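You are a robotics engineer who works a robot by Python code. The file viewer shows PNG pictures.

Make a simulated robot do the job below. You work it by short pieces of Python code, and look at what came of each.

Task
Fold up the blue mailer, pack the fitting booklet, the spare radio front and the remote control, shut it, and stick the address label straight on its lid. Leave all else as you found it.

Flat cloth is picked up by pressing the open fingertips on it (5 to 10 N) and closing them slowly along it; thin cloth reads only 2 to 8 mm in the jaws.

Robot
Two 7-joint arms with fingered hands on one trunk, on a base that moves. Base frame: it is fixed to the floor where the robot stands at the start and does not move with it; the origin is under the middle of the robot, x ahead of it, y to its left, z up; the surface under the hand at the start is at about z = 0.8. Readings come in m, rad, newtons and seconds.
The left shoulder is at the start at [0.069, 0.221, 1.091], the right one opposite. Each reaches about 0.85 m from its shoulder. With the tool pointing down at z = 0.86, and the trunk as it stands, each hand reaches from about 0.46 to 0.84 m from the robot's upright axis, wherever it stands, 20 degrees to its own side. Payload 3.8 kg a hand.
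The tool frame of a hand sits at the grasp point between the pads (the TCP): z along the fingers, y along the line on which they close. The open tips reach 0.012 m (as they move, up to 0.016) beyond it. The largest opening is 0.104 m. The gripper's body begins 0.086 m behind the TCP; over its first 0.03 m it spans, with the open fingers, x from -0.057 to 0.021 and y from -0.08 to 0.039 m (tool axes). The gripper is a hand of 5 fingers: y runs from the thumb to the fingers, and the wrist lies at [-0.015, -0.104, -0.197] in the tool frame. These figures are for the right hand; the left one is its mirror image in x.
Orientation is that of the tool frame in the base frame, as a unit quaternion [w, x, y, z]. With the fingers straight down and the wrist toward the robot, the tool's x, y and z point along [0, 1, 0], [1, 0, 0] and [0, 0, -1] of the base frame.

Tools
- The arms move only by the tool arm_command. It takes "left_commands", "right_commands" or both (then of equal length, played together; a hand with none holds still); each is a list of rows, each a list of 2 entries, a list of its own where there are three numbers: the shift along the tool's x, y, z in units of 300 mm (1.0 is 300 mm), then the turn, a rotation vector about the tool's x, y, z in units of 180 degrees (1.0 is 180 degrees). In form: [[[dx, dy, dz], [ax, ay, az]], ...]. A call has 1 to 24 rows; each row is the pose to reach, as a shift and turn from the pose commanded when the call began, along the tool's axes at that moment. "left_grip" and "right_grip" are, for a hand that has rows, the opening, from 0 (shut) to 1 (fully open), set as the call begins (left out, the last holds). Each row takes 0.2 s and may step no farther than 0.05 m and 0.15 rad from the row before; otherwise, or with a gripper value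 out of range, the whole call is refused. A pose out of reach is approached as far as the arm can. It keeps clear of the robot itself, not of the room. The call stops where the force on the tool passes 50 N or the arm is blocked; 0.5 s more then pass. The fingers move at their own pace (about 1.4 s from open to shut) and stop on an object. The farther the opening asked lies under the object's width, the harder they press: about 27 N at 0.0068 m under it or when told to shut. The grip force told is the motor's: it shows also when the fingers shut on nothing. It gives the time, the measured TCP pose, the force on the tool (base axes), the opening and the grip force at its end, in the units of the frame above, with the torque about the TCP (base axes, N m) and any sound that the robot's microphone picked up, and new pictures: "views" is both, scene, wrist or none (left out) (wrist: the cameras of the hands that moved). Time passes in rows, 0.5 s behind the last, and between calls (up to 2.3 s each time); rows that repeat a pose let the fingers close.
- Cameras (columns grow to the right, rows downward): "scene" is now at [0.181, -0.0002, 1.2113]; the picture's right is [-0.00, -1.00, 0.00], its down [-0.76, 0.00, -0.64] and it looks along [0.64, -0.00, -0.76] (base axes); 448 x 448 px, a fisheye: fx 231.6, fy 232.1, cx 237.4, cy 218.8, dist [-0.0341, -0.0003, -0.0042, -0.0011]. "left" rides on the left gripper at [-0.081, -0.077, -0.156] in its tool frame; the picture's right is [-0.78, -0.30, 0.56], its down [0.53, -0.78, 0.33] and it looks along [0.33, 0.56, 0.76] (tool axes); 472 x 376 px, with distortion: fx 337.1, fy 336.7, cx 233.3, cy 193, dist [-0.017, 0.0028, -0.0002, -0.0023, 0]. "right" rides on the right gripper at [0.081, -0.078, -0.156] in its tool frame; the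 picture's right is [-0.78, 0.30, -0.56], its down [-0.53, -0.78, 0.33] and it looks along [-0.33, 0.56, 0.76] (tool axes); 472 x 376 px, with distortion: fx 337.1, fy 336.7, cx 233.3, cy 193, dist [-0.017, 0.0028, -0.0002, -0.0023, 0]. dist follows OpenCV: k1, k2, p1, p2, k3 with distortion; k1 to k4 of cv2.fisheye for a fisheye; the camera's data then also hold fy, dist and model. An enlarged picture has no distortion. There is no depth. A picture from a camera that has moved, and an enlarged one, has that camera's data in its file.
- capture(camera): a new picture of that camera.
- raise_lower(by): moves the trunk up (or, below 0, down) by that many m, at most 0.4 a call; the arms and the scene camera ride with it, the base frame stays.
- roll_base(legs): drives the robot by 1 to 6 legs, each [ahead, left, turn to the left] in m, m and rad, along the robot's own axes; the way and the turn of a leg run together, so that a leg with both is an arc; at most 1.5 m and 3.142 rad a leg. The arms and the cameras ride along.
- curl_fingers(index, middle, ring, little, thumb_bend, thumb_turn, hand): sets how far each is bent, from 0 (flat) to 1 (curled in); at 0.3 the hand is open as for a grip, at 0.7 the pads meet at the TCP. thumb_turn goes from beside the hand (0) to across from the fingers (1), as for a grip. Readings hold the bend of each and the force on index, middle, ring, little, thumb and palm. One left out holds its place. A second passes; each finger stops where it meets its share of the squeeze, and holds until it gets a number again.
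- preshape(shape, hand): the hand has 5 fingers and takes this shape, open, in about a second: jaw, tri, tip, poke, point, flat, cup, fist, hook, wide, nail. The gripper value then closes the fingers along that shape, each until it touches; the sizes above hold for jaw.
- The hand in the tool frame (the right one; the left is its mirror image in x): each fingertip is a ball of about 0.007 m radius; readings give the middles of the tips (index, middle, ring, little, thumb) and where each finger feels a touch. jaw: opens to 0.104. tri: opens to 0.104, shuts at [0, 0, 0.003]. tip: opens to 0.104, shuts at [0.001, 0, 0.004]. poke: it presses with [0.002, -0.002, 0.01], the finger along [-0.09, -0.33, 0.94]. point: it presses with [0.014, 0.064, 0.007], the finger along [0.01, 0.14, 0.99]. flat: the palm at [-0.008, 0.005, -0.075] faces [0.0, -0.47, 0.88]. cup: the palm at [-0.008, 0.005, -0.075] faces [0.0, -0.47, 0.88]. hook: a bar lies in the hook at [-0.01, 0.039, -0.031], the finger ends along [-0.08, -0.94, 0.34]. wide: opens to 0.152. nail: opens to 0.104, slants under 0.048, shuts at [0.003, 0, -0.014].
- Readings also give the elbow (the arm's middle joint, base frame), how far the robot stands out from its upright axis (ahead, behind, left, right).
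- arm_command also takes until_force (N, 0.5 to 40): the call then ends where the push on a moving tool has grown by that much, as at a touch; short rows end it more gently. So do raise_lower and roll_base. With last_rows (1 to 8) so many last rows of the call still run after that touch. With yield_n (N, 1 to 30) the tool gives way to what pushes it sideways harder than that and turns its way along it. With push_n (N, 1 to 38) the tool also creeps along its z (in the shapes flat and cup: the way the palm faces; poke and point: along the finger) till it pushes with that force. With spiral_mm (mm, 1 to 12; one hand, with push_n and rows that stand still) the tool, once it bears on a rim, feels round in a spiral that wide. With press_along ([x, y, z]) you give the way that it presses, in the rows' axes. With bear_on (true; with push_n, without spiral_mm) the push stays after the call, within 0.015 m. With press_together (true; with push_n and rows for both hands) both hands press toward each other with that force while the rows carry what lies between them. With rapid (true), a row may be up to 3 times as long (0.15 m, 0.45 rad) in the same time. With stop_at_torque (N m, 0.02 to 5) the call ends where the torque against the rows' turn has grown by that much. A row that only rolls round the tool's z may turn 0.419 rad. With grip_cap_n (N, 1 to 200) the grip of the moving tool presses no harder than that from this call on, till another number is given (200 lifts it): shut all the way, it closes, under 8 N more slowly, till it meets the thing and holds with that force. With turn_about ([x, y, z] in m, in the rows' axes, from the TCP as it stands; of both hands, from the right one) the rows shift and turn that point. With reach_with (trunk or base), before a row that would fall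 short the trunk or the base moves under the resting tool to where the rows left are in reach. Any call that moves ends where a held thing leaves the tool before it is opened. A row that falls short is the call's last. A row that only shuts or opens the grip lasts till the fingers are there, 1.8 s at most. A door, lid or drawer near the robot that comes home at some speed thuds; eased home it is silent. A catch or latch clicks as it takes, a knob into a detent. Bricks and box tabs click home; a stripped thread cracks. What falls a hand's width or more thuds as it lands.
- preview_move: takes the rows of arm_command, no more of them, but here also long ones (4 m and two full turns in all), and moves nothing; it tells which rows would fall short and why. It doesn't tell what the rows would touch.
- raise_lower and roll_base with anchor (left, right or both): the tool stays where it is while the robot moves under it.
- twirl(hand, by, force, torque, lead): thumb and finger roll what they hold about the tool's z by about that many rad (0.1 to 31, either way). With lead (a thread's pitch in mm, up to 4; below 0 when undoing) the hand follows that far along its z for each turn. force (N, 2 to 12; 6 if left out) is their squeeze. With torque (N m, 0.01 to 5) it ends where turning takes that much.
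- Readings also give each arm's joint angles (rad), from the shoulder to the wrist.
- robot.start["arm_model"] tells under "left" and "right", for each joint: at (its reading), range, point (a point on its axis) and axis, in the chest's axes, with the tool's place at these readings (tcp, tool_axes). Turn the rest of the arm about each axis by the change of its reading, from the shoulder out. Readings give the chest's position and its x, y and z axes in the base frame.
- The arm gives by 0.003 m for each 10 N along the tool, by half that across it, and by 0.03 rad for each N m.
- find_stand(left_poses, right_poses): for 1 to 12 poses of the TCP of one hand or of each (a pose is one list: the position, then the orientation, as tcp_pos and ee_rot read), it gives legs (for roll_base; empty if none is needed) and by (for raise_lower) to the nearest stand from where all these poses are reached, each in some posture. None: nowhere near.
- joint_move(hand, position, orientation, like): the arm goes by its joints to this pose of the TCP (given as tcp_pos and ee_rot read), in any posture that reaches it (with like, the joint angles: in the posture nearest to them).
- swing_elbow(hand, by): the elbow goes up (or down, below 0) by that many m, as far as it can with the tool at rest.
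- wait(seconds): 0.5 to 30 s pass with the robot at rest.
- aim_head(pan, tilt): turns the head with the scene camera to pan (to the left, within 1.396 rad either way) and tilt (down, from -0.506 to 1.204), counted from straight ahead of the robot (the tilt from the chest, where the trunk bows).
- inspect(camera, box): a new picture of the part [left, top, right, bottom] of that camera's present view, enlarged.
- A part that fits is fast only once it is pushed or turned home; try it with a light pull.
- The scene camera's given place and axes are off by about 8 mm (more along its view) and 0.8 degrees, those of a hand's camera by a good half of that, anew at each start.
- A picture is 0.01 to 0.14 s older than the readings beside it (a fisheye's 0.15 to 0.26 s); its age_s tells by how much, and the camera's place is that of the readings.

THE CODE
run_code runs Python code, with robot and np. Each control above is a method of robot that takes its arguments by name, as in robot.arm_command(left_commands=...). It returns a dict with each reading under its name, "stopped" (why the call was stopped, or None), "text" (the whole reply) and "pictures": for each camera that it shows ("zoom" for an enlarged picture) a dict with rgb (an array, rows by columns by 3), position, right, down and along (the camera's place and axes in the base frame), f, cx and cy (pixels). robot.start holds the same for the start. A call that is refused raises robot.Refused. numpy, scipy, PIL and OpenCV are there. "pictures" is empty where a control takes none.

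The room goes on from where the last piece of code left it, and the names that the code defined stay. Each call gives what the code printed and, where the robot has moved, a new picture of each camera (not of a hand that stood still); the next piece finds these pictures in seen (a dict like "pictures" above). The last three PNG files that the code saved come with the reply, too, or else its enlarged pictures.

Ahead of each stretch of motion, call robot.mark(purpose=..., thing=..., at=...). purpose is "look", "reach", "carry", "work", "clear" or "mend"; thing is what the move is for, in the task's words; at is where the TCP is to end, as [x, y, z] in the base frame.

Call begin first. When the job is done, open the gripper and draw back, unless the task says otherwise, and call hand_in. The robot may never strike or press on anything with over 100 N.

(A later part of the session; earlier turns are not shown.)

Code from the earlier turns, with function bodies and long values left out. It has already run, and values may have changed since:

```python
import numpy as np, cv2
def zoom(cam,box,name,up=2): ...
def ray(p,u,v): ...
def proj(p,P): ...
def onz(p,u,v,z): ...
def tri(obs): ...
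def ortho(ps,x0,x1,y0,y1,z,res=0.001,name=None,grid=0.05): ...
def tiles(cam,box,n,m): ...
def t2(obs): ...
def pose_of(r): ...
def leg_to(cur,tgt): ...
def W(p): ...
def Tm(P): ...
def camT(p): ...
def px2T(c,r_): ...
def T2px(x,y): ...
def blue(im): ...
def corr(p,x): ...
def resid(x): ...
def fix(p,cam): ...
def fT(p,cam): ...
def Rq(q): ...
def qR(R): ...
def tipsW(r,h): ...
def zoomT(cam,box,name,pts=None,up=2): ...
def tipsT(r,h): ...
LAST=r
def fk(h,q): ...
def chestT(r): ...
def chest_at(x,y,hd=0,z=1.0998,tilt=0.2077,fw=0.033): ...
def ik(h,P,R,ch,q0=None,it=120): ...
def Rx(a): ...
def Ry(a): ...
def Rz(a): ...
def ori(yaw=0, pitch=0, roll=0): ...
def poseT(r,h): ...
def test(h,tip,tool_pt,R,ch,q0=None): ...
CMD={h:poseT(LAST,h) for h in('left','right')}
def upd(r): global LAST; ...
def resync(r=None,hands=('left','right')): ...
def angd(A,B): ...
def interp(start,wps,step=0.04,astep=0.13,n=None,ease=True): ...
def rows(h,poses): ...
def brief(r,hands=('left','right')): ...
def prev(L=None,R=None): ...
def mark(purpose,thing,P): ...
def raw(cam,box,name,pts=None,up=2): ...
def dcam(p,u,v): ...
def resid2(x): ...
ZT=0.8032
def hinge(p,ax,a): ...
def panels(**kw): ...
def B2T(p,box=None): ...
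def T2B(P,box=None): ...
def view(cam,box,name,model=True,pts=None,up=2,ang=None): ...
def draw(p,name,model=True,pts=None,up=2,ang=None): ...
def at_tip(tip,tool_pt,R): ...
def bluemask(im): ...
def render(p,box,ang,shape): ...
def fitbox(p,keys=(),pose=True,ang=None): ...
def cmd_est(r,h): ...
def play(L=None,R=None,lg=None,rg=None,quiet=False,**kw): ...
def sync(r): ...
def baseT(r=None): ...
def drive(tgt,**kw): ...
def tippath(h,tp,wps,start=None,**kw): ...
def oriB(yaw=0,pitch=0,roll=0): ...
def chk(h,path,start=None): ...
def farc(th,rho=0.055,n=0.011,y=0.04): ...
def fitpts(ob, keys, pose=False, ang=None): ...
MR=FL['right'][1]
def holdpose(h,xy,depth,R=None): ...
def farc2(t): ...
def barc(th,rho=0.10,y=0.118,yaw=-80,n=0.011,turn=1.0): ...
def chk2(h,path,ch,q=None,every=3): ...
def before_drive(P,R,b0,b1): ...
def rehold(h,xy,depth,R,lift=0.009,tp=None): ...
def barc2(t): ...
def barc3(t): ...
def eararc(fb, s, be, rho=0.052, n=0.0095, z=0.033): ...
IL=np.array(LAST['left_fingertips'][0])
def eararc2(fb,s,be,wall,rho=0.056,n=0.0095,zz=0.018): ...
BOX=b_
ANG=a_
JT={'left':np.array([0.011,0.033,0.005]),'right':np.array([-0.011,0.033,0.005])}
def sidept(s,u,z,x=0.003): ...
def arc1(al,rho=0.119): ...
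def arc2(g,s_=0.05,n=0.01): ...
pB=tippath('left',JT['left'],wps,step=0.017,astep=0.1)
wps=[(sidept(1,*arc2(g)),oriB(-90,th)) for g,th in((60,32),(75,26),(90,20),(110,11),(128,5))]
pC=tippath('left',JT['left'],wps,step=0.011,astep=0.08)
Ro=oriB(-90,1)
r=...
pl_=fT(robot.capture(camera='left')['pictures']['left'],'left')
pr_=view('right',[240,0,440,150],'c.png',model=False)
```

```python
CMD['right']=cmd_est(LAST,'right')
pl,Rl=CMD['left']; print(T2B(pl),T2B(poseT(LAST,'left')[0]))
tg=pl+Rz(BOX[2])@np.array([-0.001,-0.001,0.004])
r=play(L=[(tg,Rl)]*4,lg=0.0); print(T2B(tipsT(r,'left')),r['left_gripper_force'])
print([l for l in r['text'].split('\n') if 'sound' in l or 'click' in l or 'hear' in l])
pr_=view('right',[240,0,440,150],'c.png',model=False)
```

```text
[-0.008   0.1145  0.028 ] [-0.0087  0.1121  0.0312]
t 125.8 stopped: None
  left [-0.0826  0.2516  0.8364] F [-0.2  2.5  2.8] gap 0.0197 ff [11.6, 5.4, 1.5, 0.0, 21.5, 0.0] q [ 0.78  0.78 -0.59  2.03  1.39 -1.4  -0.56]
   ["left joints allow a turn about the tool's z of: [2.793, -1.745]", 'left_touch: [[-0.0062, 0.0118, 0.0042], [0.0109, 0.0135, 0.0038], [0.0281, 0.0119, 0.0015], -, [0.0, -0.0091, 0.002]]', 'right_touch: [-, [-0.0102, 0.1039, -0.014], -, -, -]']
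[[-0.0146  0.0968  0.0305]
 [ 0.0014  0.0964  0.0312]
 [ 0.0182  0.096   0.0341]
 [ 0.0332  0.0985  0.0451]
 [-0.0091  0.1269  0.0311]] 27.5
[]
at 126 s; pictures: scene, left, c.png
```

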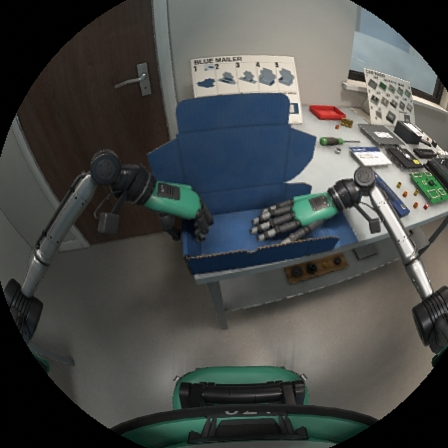

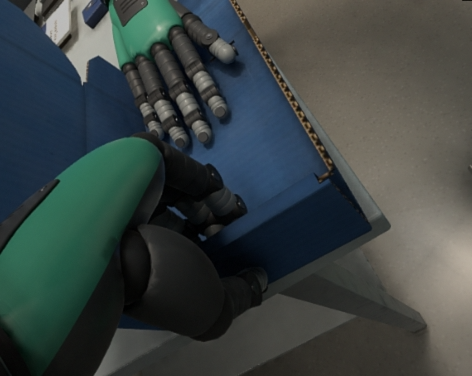

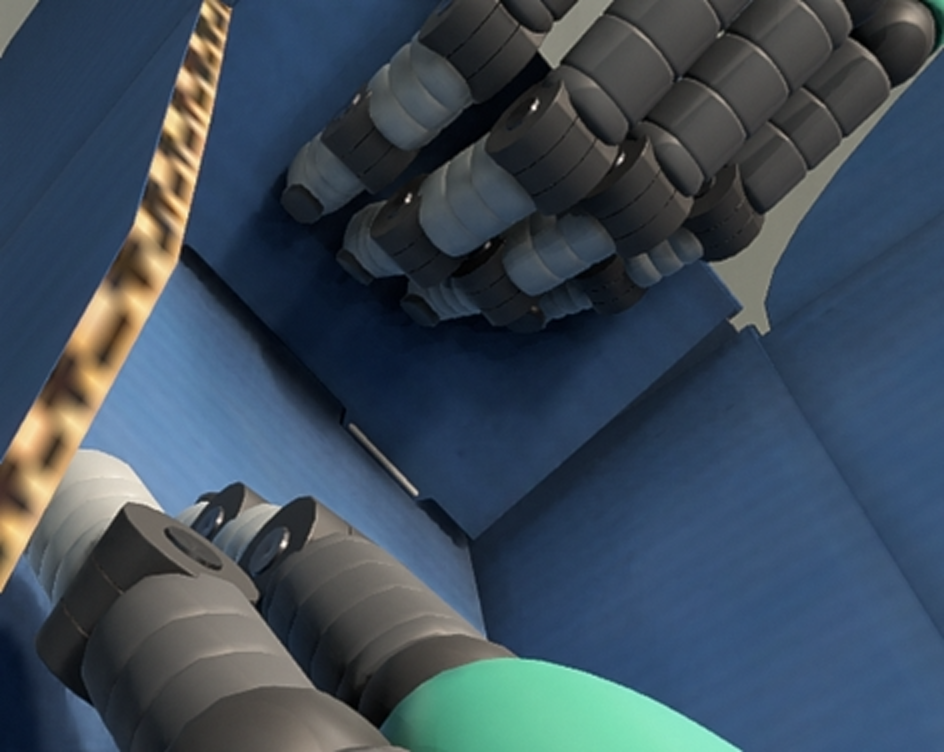

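```python
def onB(p,u,v,z): return T2B(onz(p,u/2-.5,v/2-.5,ZT+z))
print(onB(pr_,349,425,0.001),onB(pr_,418,495,0.001),onB(pr_,470,540,0.002),onB(pr_,489,640,0.0))
p=view('scene',[170,200,230,270],'a.png',model=False)
pl_=view('left',[230,120,400,280],'b.png',model=False)
```

```text
[0.0306 0.0974 0.001 ] [0.0545 0.0982 0.001 ] [0.0722 0.0997 0.002 ] [0.0748 0.0612 0.    ]
at 126 s; pictures: a.png, b.png
```

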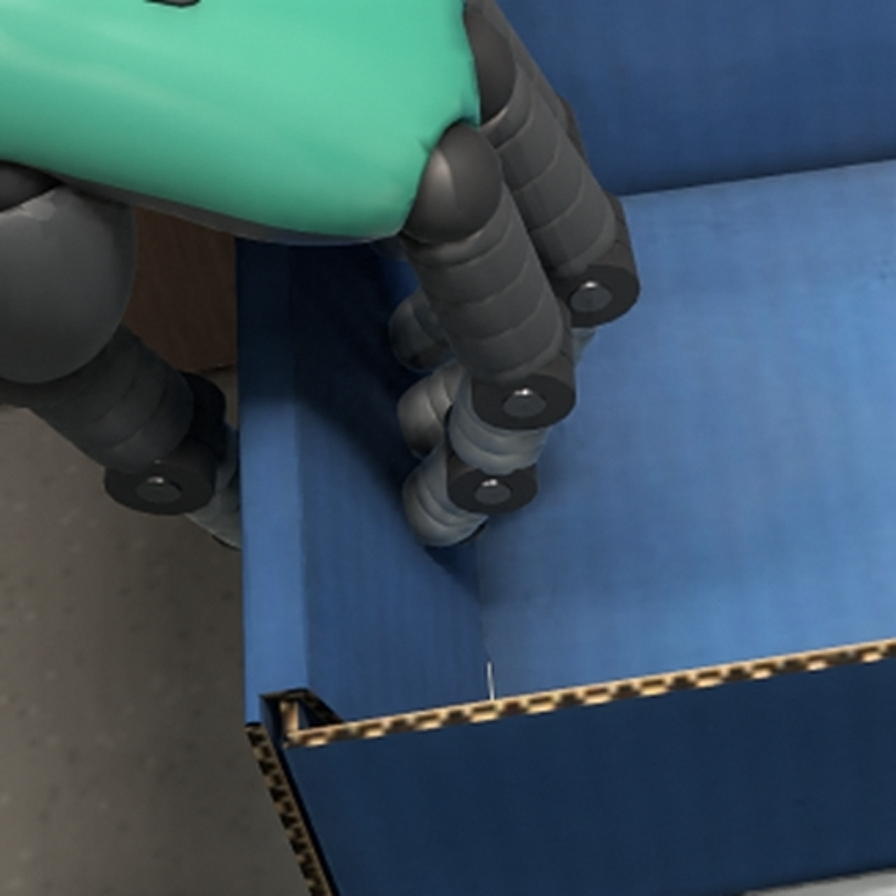

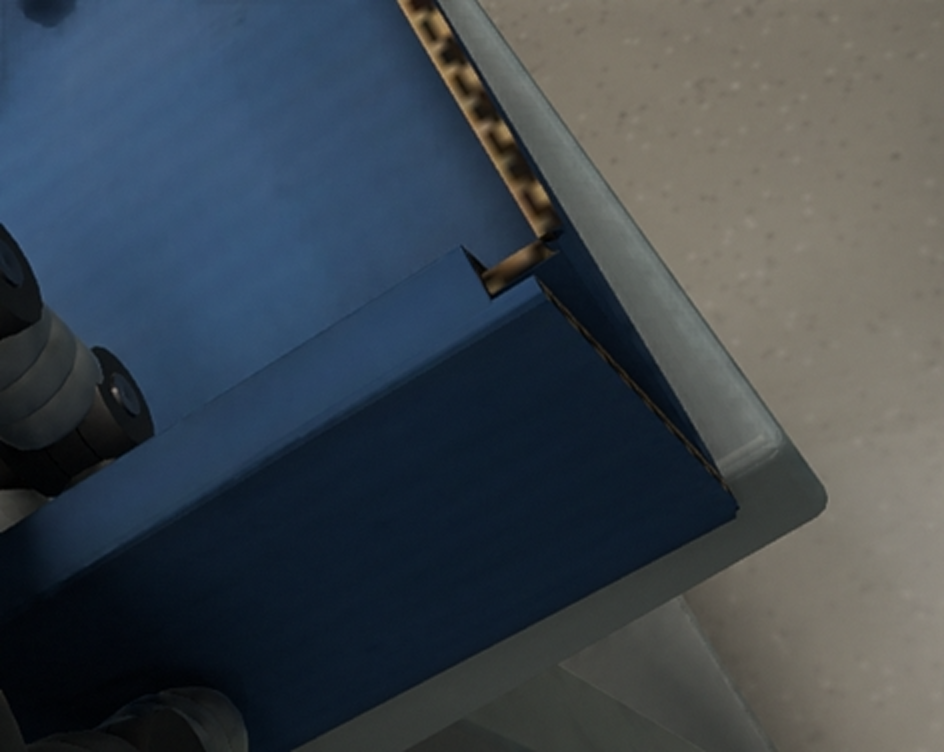

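```python
Rq_=oriB(90,4,-1)
pc=CMD['right']; t0=T2B(pc[0]+pc[1]@MR)
pathR=tippath('right',MR,[(B2T([t0[0],t0[1],0.015]),pc[1])],n=2)
pathR+=tippath('right',MR,[(B2T([0.002,0.04,0.014]),Rq_),(B2T([0.002,0.08,0.0115]),Rq_)],start=pathR[-1],step=0.025)
chk('right',pathR)
mark('work','left side of the blue mailer',at_tip(B2T([0.002,0.105,0.011]),MR,Rq_)[0])
r=play(R=pathR); print(T2B(tipsT(r,'right'))); brief(r,('left',))
pathR=tippath('right',MR,[(B2T([0.002,0.11,0.011]),Rq_)],n=10,ease=False)
r=play(R=pathR,until_force=25); print(T2B(tipsT(r,'right'))); brief(r,('left',)); print(T2B(tipsT(r,'left')))
print([l for l in r['text'].split('\n') if 'sound' in l or 'click' in l or 'hear' in l])
p=view('scene',[160,190,250,280],'a.png',model=False)
pr_=fT(robot.capture(camera='right')['pictures']['right'],'right'); draw(pr_,'c.png',model=False)
```

```text
right 7 rows; max step 0.026 ang 0.085 ikerr 0.0002 q [ 0.83  0.45 -0.65  1.7   1.34 -1.52 -0.97] elbow [-0.37 -0.13  0.88] wrist [-0.08 -0.    0.98]
  off target right [ 0.0011  0.0031 -0.0003] 0.009
t 128.4 stopped: None
  right [-0.0854  0.1175  0.7871] F [-0.6  0.3 -0.1] gap 0.0959 ff [0.1, 0.1, 0.0, 0.0, 0.0, 0.0] q [ 0.83  0.44 -0.65  1.7   1.34 -1.52 -0.96]
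   ["right joints allow a turn about the tool's z of: [2.443, -2.443]", 'left_touch: [[-0.0063, 0.0109, 0.0033], [0.0115, 0.0117, 0.0031], [0.0281, 0.0116, 0.0015], -, [-0.0005, -0.0064, 0.0004]]']
[[-0.0205  0.0725  0.0148]
 [ 0.0021  0.0836  0.0101]
 [ 0.0246  0.0735  0.0146]
 [ 0.046   0.0491  0.0223]
 [-0.0489  0.0329  0.0346]]
t 128.4 stopped: None
  left [-0.0823  0.2514  0.8359] F [-0.3  2.3  4. ] gap 0.019 ff [10.9, 5.1, 2.3, 0.1, 19.7, 0.1] q [ 0.78  0.78 -0.59  2.03  1.39 -1.4  -0.56]
   ["right joints allow a turn about the tool's z of: [2.443, -2.443]", 'left_touch: [[-0.0063, 0.0109, 0.0033], [0.0115, 0.0117, 0.0031], [0.0281, 0.0116, 0.0015], -, [-0.0005, -0.0064, 0.0004]]']
  off target right [ 0.0002 -0.0043 -0.0025] 0.007
t 131.3 stopped: None
  right [-0.0854  0.1386  0.7843] F [ -0.2 -10.   -0.6] gap 0.0959 ff [0.0, 6.5, 0.0, 0.1, 0.1, 0.0] q [ 0.83  0.41 -0.67  1.71  1.3  -1.49 -0.93]
   ["right joints allow a turn about the tool's z of: [2.443, -2.443]", 'left_touch: [[-0.0062, 0.0041, 0.0018], [0.0113, 0.0059, 0.0015], [0.0268, 0.0047, -0.0024], -, [0.0005, -0.0044, 0.0014]]', 'right_touch: [-, [-0.0121, 0.0891, -0.0451], -, -, -]']
[[-0.02    0.0933  0.0133]
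 [ 0.0031  0.1014  0.0051]
 [ 0.0251  0.0936  0.0134]
 [ 0.0464  0.0704  0.0209]
 [-0.049   0.0538  0.0324]]
t 131.3 stopped: None
  left [-0.0804  0.2534  0.835 ] F [-0.1  9.8  2.9] gap 0.0098 ff [10.0, 8.8, 0.4, 0.0, 23.0, 0.1] q [ 0.78  0.78 -0.58  2.03  1.39 -1.4  -0.56]
   ["right joints allow a turn about the tool's z of: [2.443, -2.443]", 'left_touch: [[-0.0062, 0.0041, 0.0018], [0.0113, 0.0059, 0.0015], [0.0268, 0.0047, -0.0024], -, [0.0005, -0.0044, 0.0014]]', 'right_touch: [-, [-0.0121, 0.0891, -0.0451], -, -, -]']
[[-0.0144  0.1039  0.0285]
 [ 0.0041  0.1051  0.03  ]
 [ 0.0196  0.1045  0.0327]
 [ 0.0339  0.1041  0.0451]
 [-0.0073  0.124   0.0311]]
[]
at 131 s; pictures: scene, right, left, a.png, c.png
```

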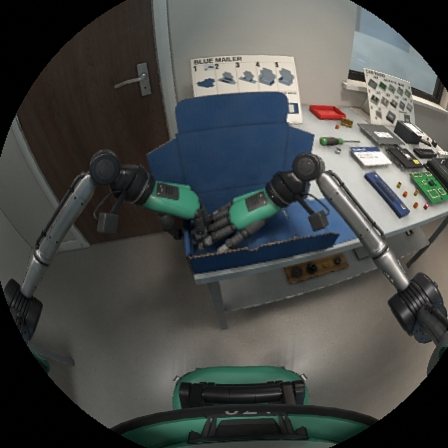

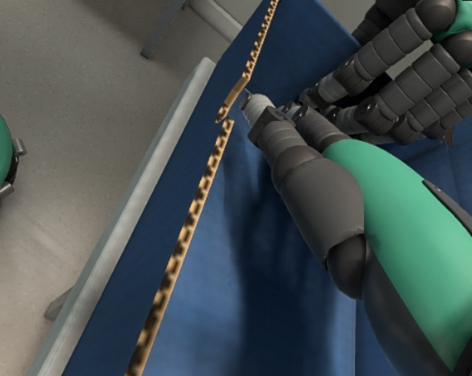

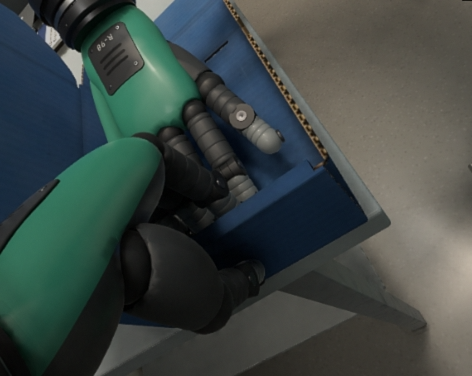

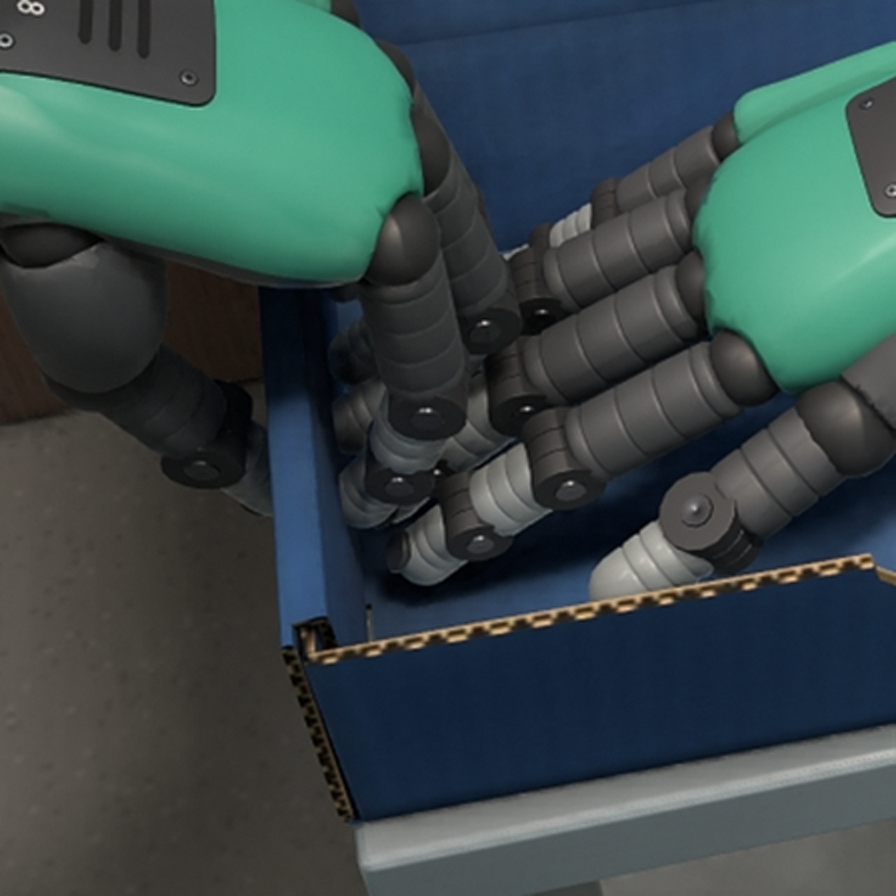

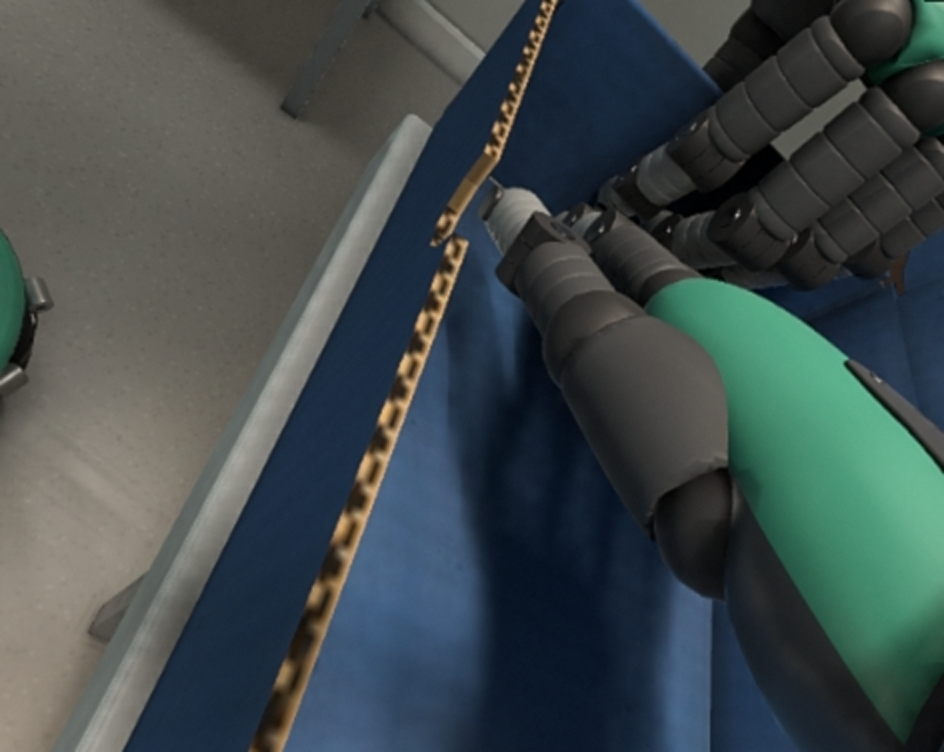

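```python
print(r.keys()); print(r['text'][-900:])
p=view('scene',[182,238,216,272],'a.png',model=False)
pr_=view('right',[215,50,285,110],'c.png',model=False)
```

```text
dict_keys(['stopped', 'text', 't', 'left_tcp_pos', 'left_ee_rot', 'left_ft_force', 'left_torque', 'left_finger_gap', 'left_gripper_force', 'left_shape', 'left_bend', 'left_finger forces', 'left_fingertips', 'left_touch', 'left_joint angles', 'left_elbow', 'right_tcp_pos', 'right_ee_rot', 'right_ft_force', 'right_torque', 'right_finger_gap', 'right_gripper_force', 'right_shape', 'right_bend', 'right_finger forces', 'right_fingertips', 'right_touch', 'right_joint angles', 'right_elbow', "right joints allow a turn about the tool's z of", 'trunk travel left (down, up)', 'robot x, y, heading', 'stands out', 'chest position', 'chest axes', 'head pan, tilt', 'pictures'])
.9, -9.6, -0.6]
right_torque: [0.37, -0.09, -0.09]
right_finger_gap: 0.0959
right_gripper_force: 0.1
right_shape: flat
right_bend: [0.0, 0.03, 0.01, 0.02, 0.32, 0.0]
right_finger forces: [0.0, 6.5, 0.0, 0.1, 0.1, 0.0]
right_fingertips: [[0.0121, 0.0956, -0.0249], [-0.0108, 0.1032, -0.0156], [-0.033, 0.0963, -0.0241], [-0.0546, 0.0739, -0.033], [0.0404, 0.0575, -0.0476]]
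right_touch: [-, [-0.0121, 0.0891, -0.0451], -, -, -]
right_joint angles: [0.826, 0.407, -0.674, 1.707, 1.304, -1.492, -0.932]
right_elbow: [0.2135, 0.5264, 0.88]
right joints allow a turn about the tool's z of: [2.443, -2.443]
trunk travel left (down, up): [-0.175, 0.282]
robot x, y, heading: [0.1378, 0.9205, -0.472]
stands out: [0.551, 0.382, 0.495, 0.396]
chest position: [0.1638, 0.9116, 1.0986]
chest axes: [[0.8707, -0.4463, -0.2066], [0.4561, 0.8899, 0.0001], [0.1838, -0.0943, 0.9784]]
head pan, tilt: [-0.002, 0.681]
at 131 s; pictures: a.png, c.png
```

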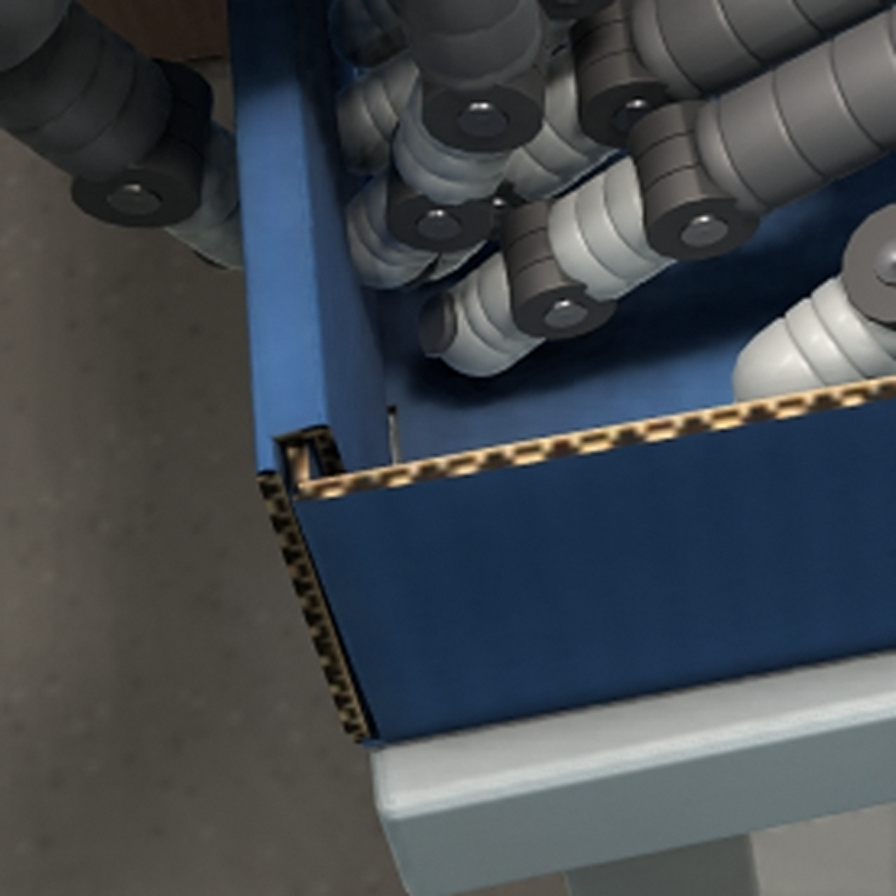

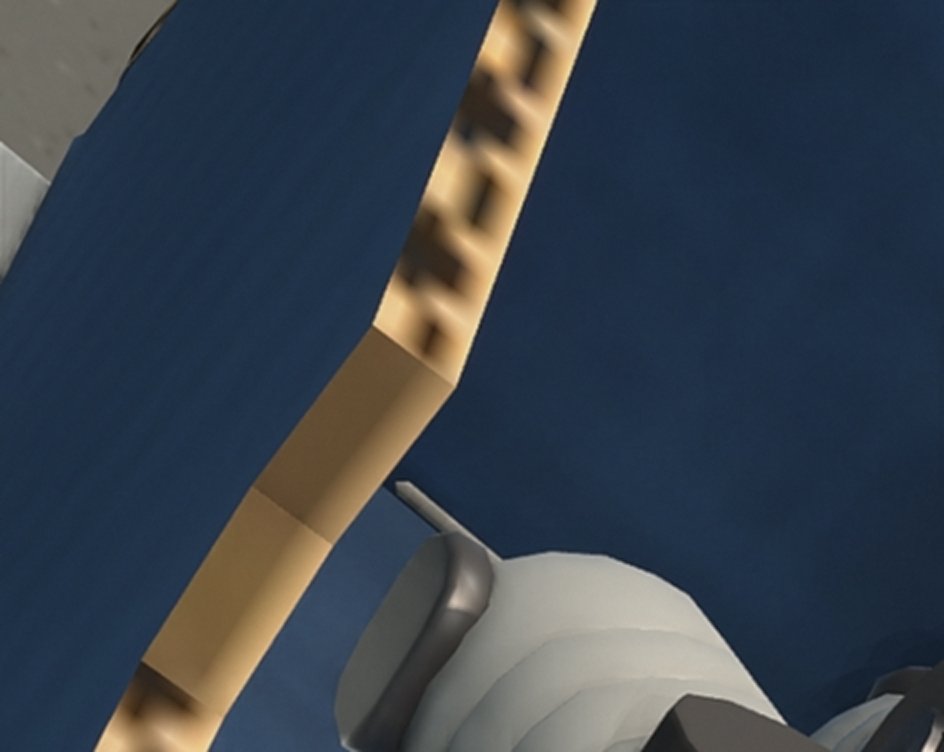

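```python
pathR=tippath('right',MR,[(B2T([0.002,0.06,0.014]),Rq_)],n=3)
mark('clear','left side of the blue mailer',pathR[-1][0])
r=play(R=pathR); brief(r,('left',))
pl,Rl=CMD['left']
r=play(L=[(pl+[0,0,0.001],Rl)]*2,lg=0.3); print(T2B(tipsT(r,'left')))
p=view('scene',[172,200,232,272],'a.png',model=False)
pr_=view('right',[200,0,440,200],'c.png',model=False)
```

```text
t 132.4 stopped: None
  right [-0.0862  0.0947  0.79  ] F [ 0.5 -1.   0. ] gap 0.0959 ff [0.0, 0.0, 0.0, 0.0, 0.1, 0.1] q [ 0.82  0.48 -0.61  1.7   1.38 -1.54 -1.01]
   ["right joints allow a turn about the tool's z of: [2.618, -2.269]", 'left_touch: [[-0.0073, 0.0056, 0.0027], [0.0103, 0.006, 0.002], [0.0272, 0.0045, -0.0021], -, [0.0, -0.0031, 0.0009]]']
t 132.4 stopped: None
  left [-0.0825  0.2505  0.8335] F [-0.4 -0.5  2.4] gap 0.0097 ff [13.0, 6.2, 0.7, 0.2, 20.2, 0.1] q [ 0.78  0.78 -0.59  2.03  1.39 -1.4  -0.56]
   ["right joints allow a turn about the tool's z of: [2.618, -2.269]", 'left_touch: [[-0.0073, 0.0056, 0.0027], [0.0103, 0.006, 0.002], [0.0272, 0.0045, -0.0021], -, [0.0, -0.0031, 0.0009]]']
t 134.0 stopped: None
  left [-0.0833  0.2503  0.8361] F [0.5 0.2 0.1] gap 0.0315 ff [0.0, 0.1, 0.1, 0.0, 0.0, 0.1] q [ 0.78  0.78 -0.59  2.04  1.39 -1.4  -0.55]
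   ["left joints allow a turn about the tool's z of: [2.793, -1.745]", 'heard: click, click']
[[-0.0161  0.0899  0.03  ]
 [ 0.002   0.0898  0.0308]
 [ 0.0173  0.0878  0.0335]
 [ 0.033   0.0871  0.0463]
 [-0.0094  0.1346  0.0286]]
at 134 s; pictures: scene, right, left, a.png, c.png
```

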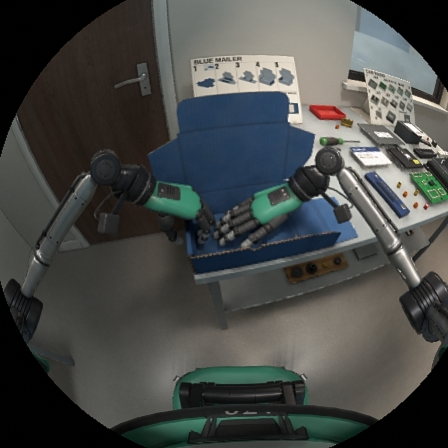

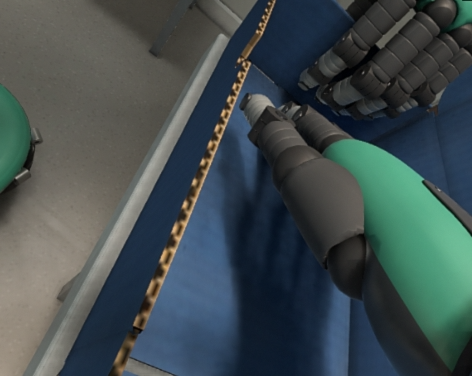

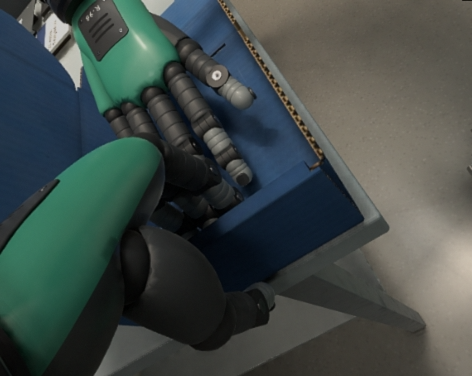

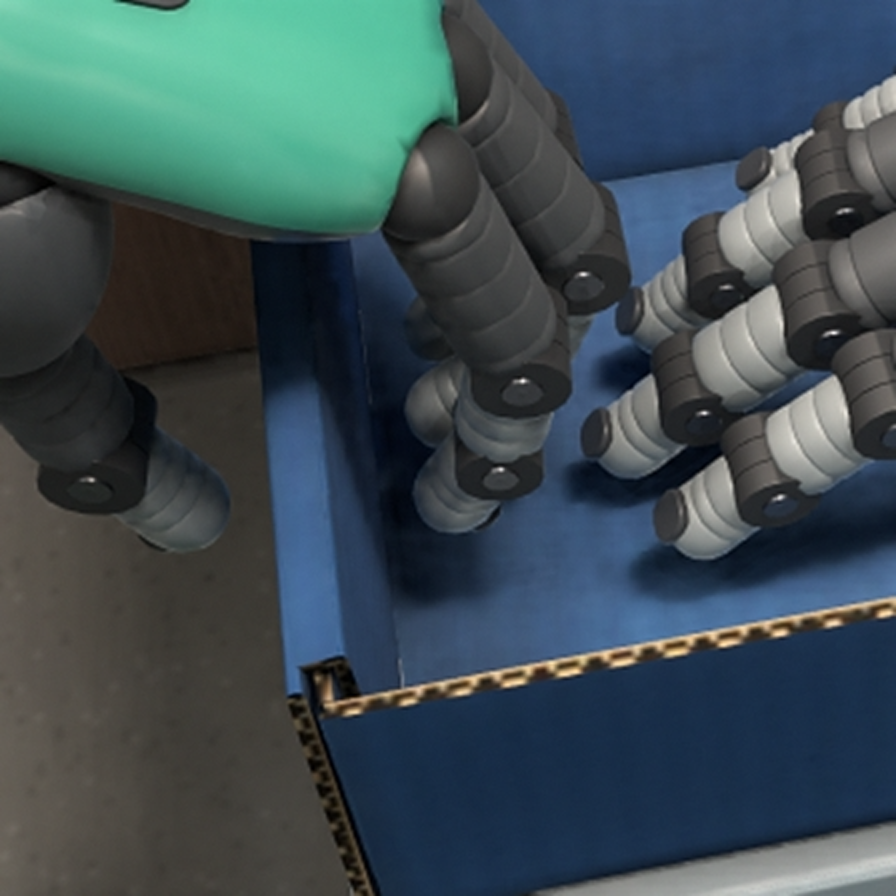

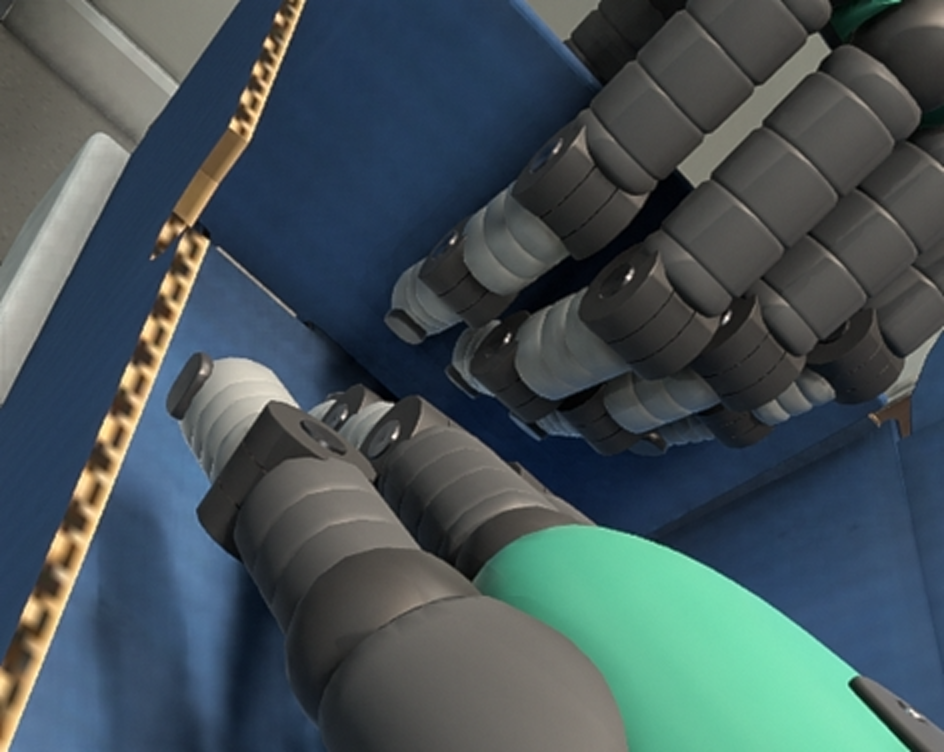

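```python
BOX=np.array([-0.0772,0.1365,-1.8])
NB=np.array([-0.108,0.115,-22.])
pathR=tippath('right',MR,[(B2T([0.0,0.0,0.06]),oriB(90,0)),(B2T([-0.03,-0.12,0.115]),oriB(82,-3)),(B2T([0.03,-0.205,0.11],NB),ori(90+NB[2],-5))],step=0.04)
chk('right',pathR)
pl,Rl=CMD['left']; pb_=T2B(pl); print(pb_)
pin=B2T([-0.008,0.1145,0.034])
mark('reach','blue mailer',pin)
r=play(L=[(pin,Rl)]*2,R=pathR,lg=0.0,grip_cap_n=20)
print(T2B(tipsT(r,'left')))
pathL=interp(CMD['left'],[(B2T([-0.008,0.1145,0.0345],BOX+(NB-BOX)*k),Rz((NB[2]-BOX[2]-2)*k)@Rl) for k in(0.5,1)],astep=0.05)
chk('left',pathL)
mark('carry','blue mailer',pathL[-1][0])
r=play(L=pathL)
BOX=NB.copy(); ANG.update(f=84,b=87,fl=90,bl=90)
p=view('scene',[130,80,390,340],'a.png',pts=tipsT(r,'left'))
```

```text
right 10 rows; max step 0.039 ang 0.070 ikerr 0.0003 q [ 0.35  1.14  0.18  1.92  1.75 -1.73 -0.98] elbow [-0.53 -0.26  0.98] wrist [-0.23 -0.27  1.11]
[-0.009   0.1155  0.033 ]
t 136.5 stopped: None
  left [-0.0829  0.2495  0.8363] F [-0.5  0.7  0.2] gap 0.0038 ff [11.3, 5.0, 0.7, 1.3, 17.8, 0.0] q [ 0.79  0.78 -0.59  2.03  1.39 -1.4  -0.55]
  right [-0.2073 -0.1817  0.9015] F [-0.2 -0.5  0.3] gap 0.0959 ff [0.0, 0.1, 0.1, 0.0, 0.1, 0.1] q [ 0.3   1.22  0.17  1.92  1.82 -1.64 -1.  ]
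   ["left joints allow a turn about the tool's z of: [2.793, -1.745]", "right joints allow a turn about the tool's z of: [2.269, -2.269]", 'left_touch: [[-0.0069, 0.0049, 0.0041], [0.0097, 0.0034, 0.0026], [0.0262, 0.002, -0.0008], [0.0426, 0.0015, -0.0115], [-0.0006, -0.0042, 0.0029]]']
[[-0.0156  0.1043  0.0291]
 [ 0.0012  0.1046  0.0303]
 [ 0.0175  0.1047  0.034 ]
 [ 0.0329  0.1069  0.0452]
 [-0.0104  0.1228  0.0303]]
left 9 rows; max step 0.004 ang 0.050 ikerr 0.0002 q [ 0.96  0.61 -0.69  1.78  1.52 -1.58 -0.92] elbow [-0.21  0.56  0.92] wrist [-0.02  0.32  1.03]
t 138.7 stopped: None
  left [-0.074   0.2232  0.8377] F [ 0.5 -0.4  0.1] gap 0.0038 ff [12.7, 4.7, 0.4, 0.3, 17.9, 0.1] q [ 0.96  0.61 -0.69  1.79  1.52 -1.58 -0.92]
   ["left joints allow a turn about the tool's z of: [2.443, -2.094]", 'left_touch: [[-0.0068, 0.005, 0.004], [0.0101, 0.0033, 0.0033], [0.0263, 0.0017, -0.0001], [0.0426, 0.0008, -0.0133], [-0.0003, -0.0055, 0.0025]]']
at 139 s; pictures: scene, right, left, a.png
```

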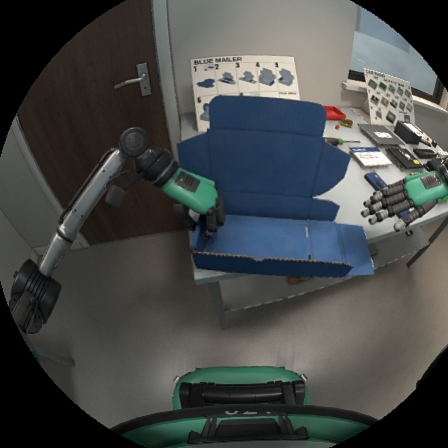

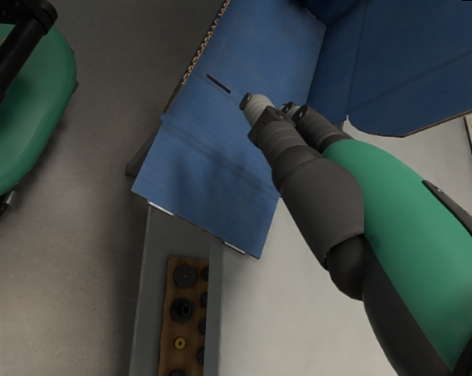

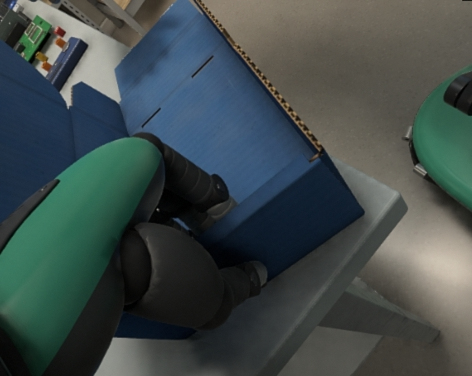

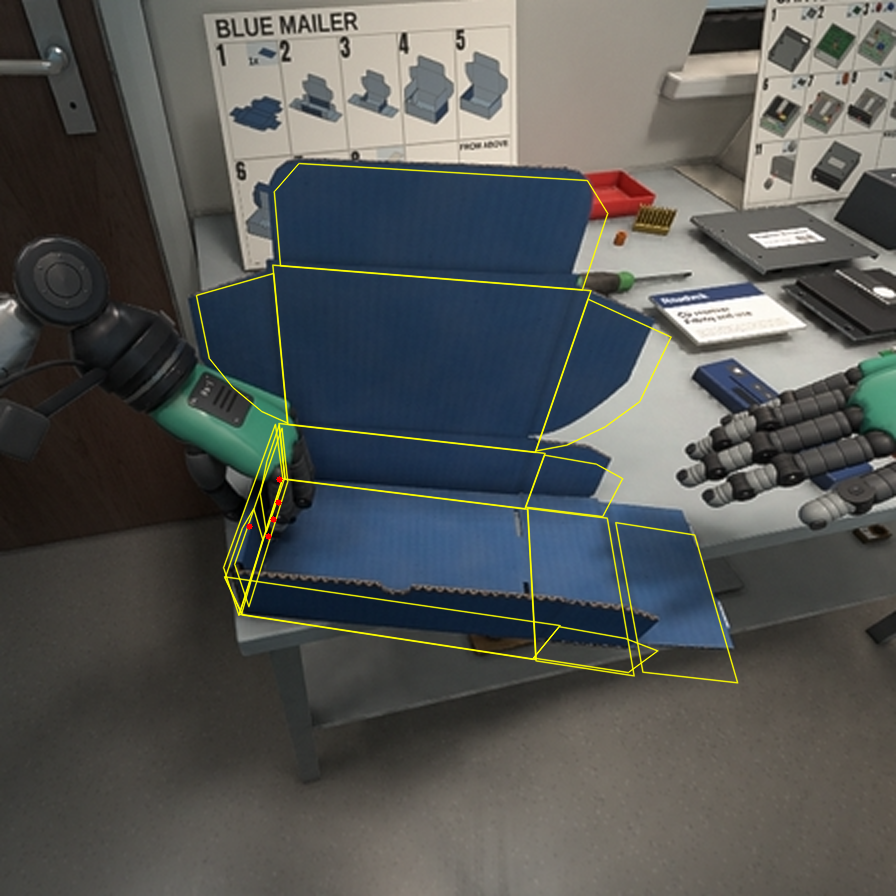

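```python
pr_=fT(robot.capture(camera='right')['pictures']['right'],'right'); pl_=fT(robot.capture(camera='left')['pictures']['left'],'left')
b_,a_=fitpts([(p,733,648,'ir',1),(p,682,511,'ir',2),(p,658,617,'fr',2),(p,611,458,'br',2),(p,656,324,'wr',4),(p,189,297,'wl',4),(pr_,263,380,'ir',1),(pr_,518,517,'ir',2),(pr_,320,231,'sr',1),(pl_,729,428,'sl',0)],['b','f'],pose=True); print(b_,a_)
BOX=b_;ANG=a_
draw(p,'a.png'); draw(pr_,'c.png')
print(B2T([[-0.068,-0.265,0],[0.068,-0.265,0],[0,-0.237,0]]))
```

```text
res [1.5 0.3 0.2 2.2 2.6 2.1 0.7 1.4 2.  1.9]
[ -0.1016   0.112  -17.8287] {'f': 89.7, 'b': 87.1, 'lid': 0, 'wl': 0, 'bl': 90, 'fl': 90, 'sl': 90, 'pl': 90, 'il': 90}
[[-0.2475 -0.1194  0.8032]
 [-0.118  -0.1611  0.8032]
 [-0.1742 -0.1136  0.8032]]
at 139 s; pictures: a.png, c.png
```

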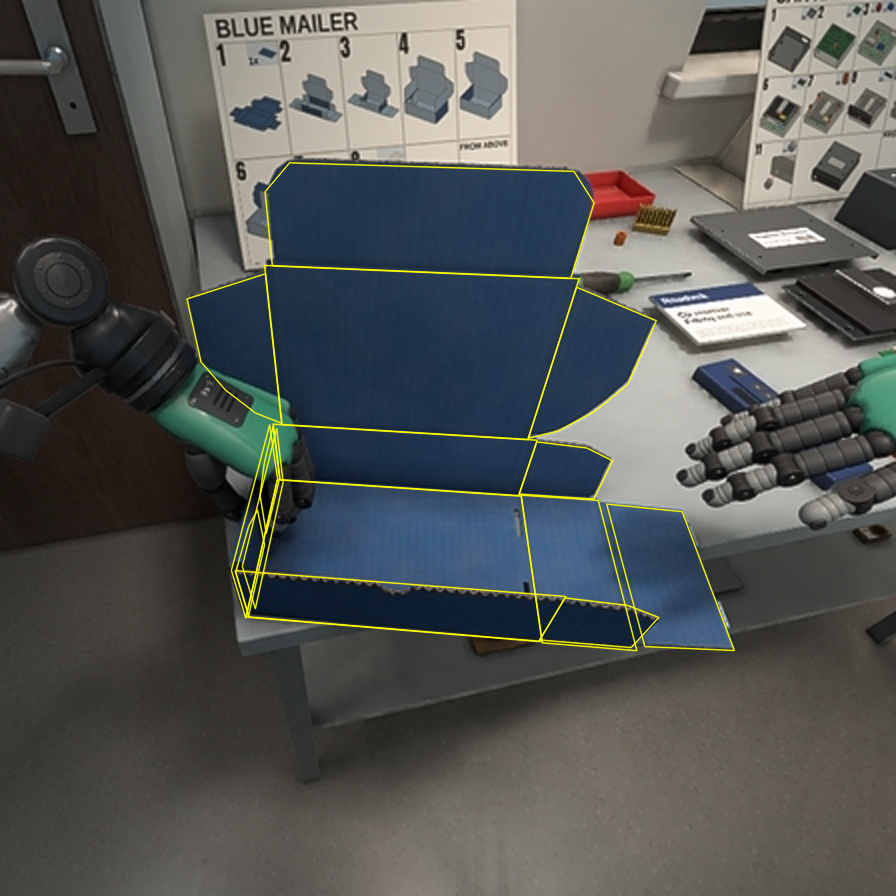

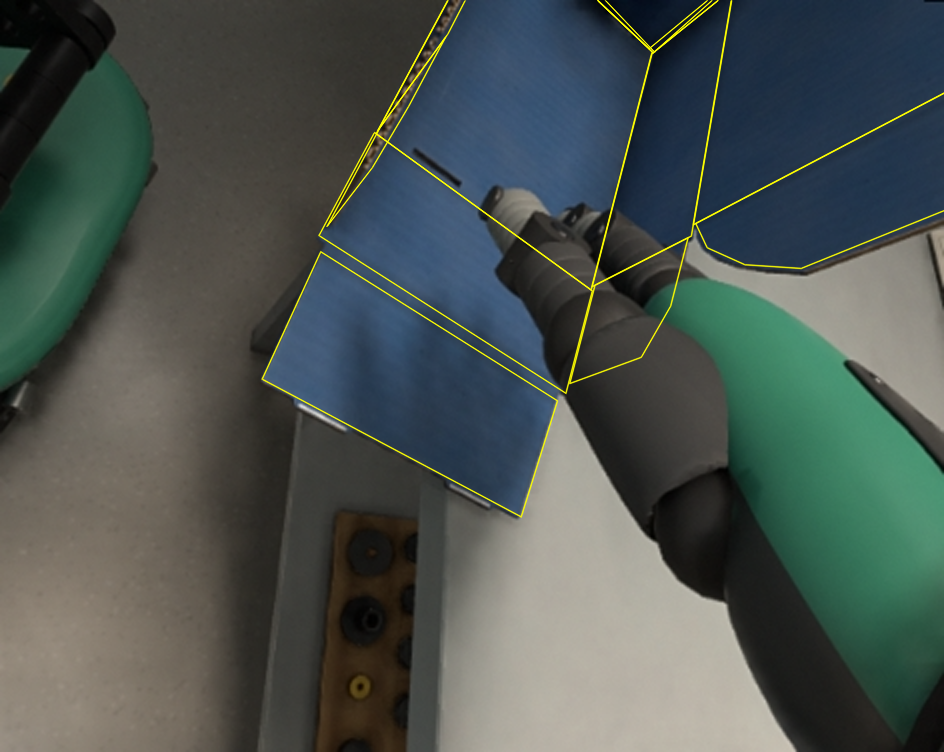

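```python
Ro=oriB(-90,0.5)
pl,Rl=CMD['left']
pathL=[(pl,Rl)]+interp(CMD['left'],[(B2T([-0.008,0.1145,0.10]),Ro),(B2T([-0.008,0.07,0.104]),Ro),(B2T([-0.008,0.038,0.085]),Ro),(B2T([-0.008,0.036,0.017]),Ro)],step=0.035)
chk('left',pathL)
mark('reach','blue mailer',B2T([-0.008,0.036,0.01]))
r=play(L=pathL,lg=0.3,grip_cap_n=200)
r=play(L=[CMD['left']]*7,push_n=14,bear_on=True); print(T2B(tipsT(r,'left')))
r=robot.curl_fingers(index=0.03,middle=0.9,ring=0.9,little=0.9,thumb_bend=0.6,thumb_turn=1.0,hand='right'); upd(r); brief(r)
IR=IL*[-1,1,1]
p=view('scene',[170,130,390,330],'a.png',pts=tipsT(r,'right'))
```

```text
left 8 rows; max step 0.037 ang 0.061 ikerr 0.0001 q [ 0.97  0.47 -0.82  1.8   1.34 -1.46 -0.7 ] elbow [-0.21  0.52  0.91] wrist [-0.05  0.25  1.02]
t 141.9 stopped: None
  left [-0.0989  0.1494  0.82  ] F [ 0.1 -0.2  0.4] gap 0.0299 ff [0.0, 0.1, 0.1, 0.0, 0.0, 0.0] q [ 0.96  0.47 -0.81  1.8   1.34 -1.46 -0.7 ]
   ["left joints allow a turn about the tool's z of: [2.618, -1.92]"]
t 143.8 stopped: None
  left [-0.0988  0.1483  0.8135] F [ 0.9 -0.3  9.9] gap 0.0279 ff [4.2, 2.6, 0.0, 0.1, 3.2, 0.1] q [ 0.96  0.47 -0.82  1.8   1.33 -1.45 -0.72]
   ["left joints allow a turn about the tool's z of: [2.618, -2.094]", 'left_touch: [[-0.0094, 0.0171, 0.0105], [0.0082, 0.0172, 0.0111], -, -, [-0.0045, -0.0159, 0.0105]]']
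[[-0.0144  0.0188  0.0076]
 [ 0.0029  0.0166  0.0072]
 [ 0.0201  0.0122  0.0101]
 [ 0.0343  0.011   0.0223]
 [-0.0091  0.0485  0.0087]]
t 145.9 stopped: None
  left [-0.0989  0.1483  0.8137] F [-0.7 -0.1 14.9] gap 0.0278 ff [3.8, 1.7, 0.0, 0.1, 8.4, 0.0] q [ 0.96  0.47 -0.82  1.8   1.33 -1.45 -0.72]
  right [-0.2061 -0.1802  0.9024] F [ 0.1 -1.5 -0.1] gap 0.1033 ff [0.0, 0.0, 0.2, 0.0, 0.0, 0.0] q [ 0.31  1.23  0.16  1.92  1.82 -1.64 -1.  ]
   ['left_touch: [[-0.0101, 0.0196, 0.0112], [0.0073, 0.0182, 0.0114], -, -, [-0.0038, -0.0174, 0.0107]]']
at 146 s; pictures: scene, right, left, a.png
```

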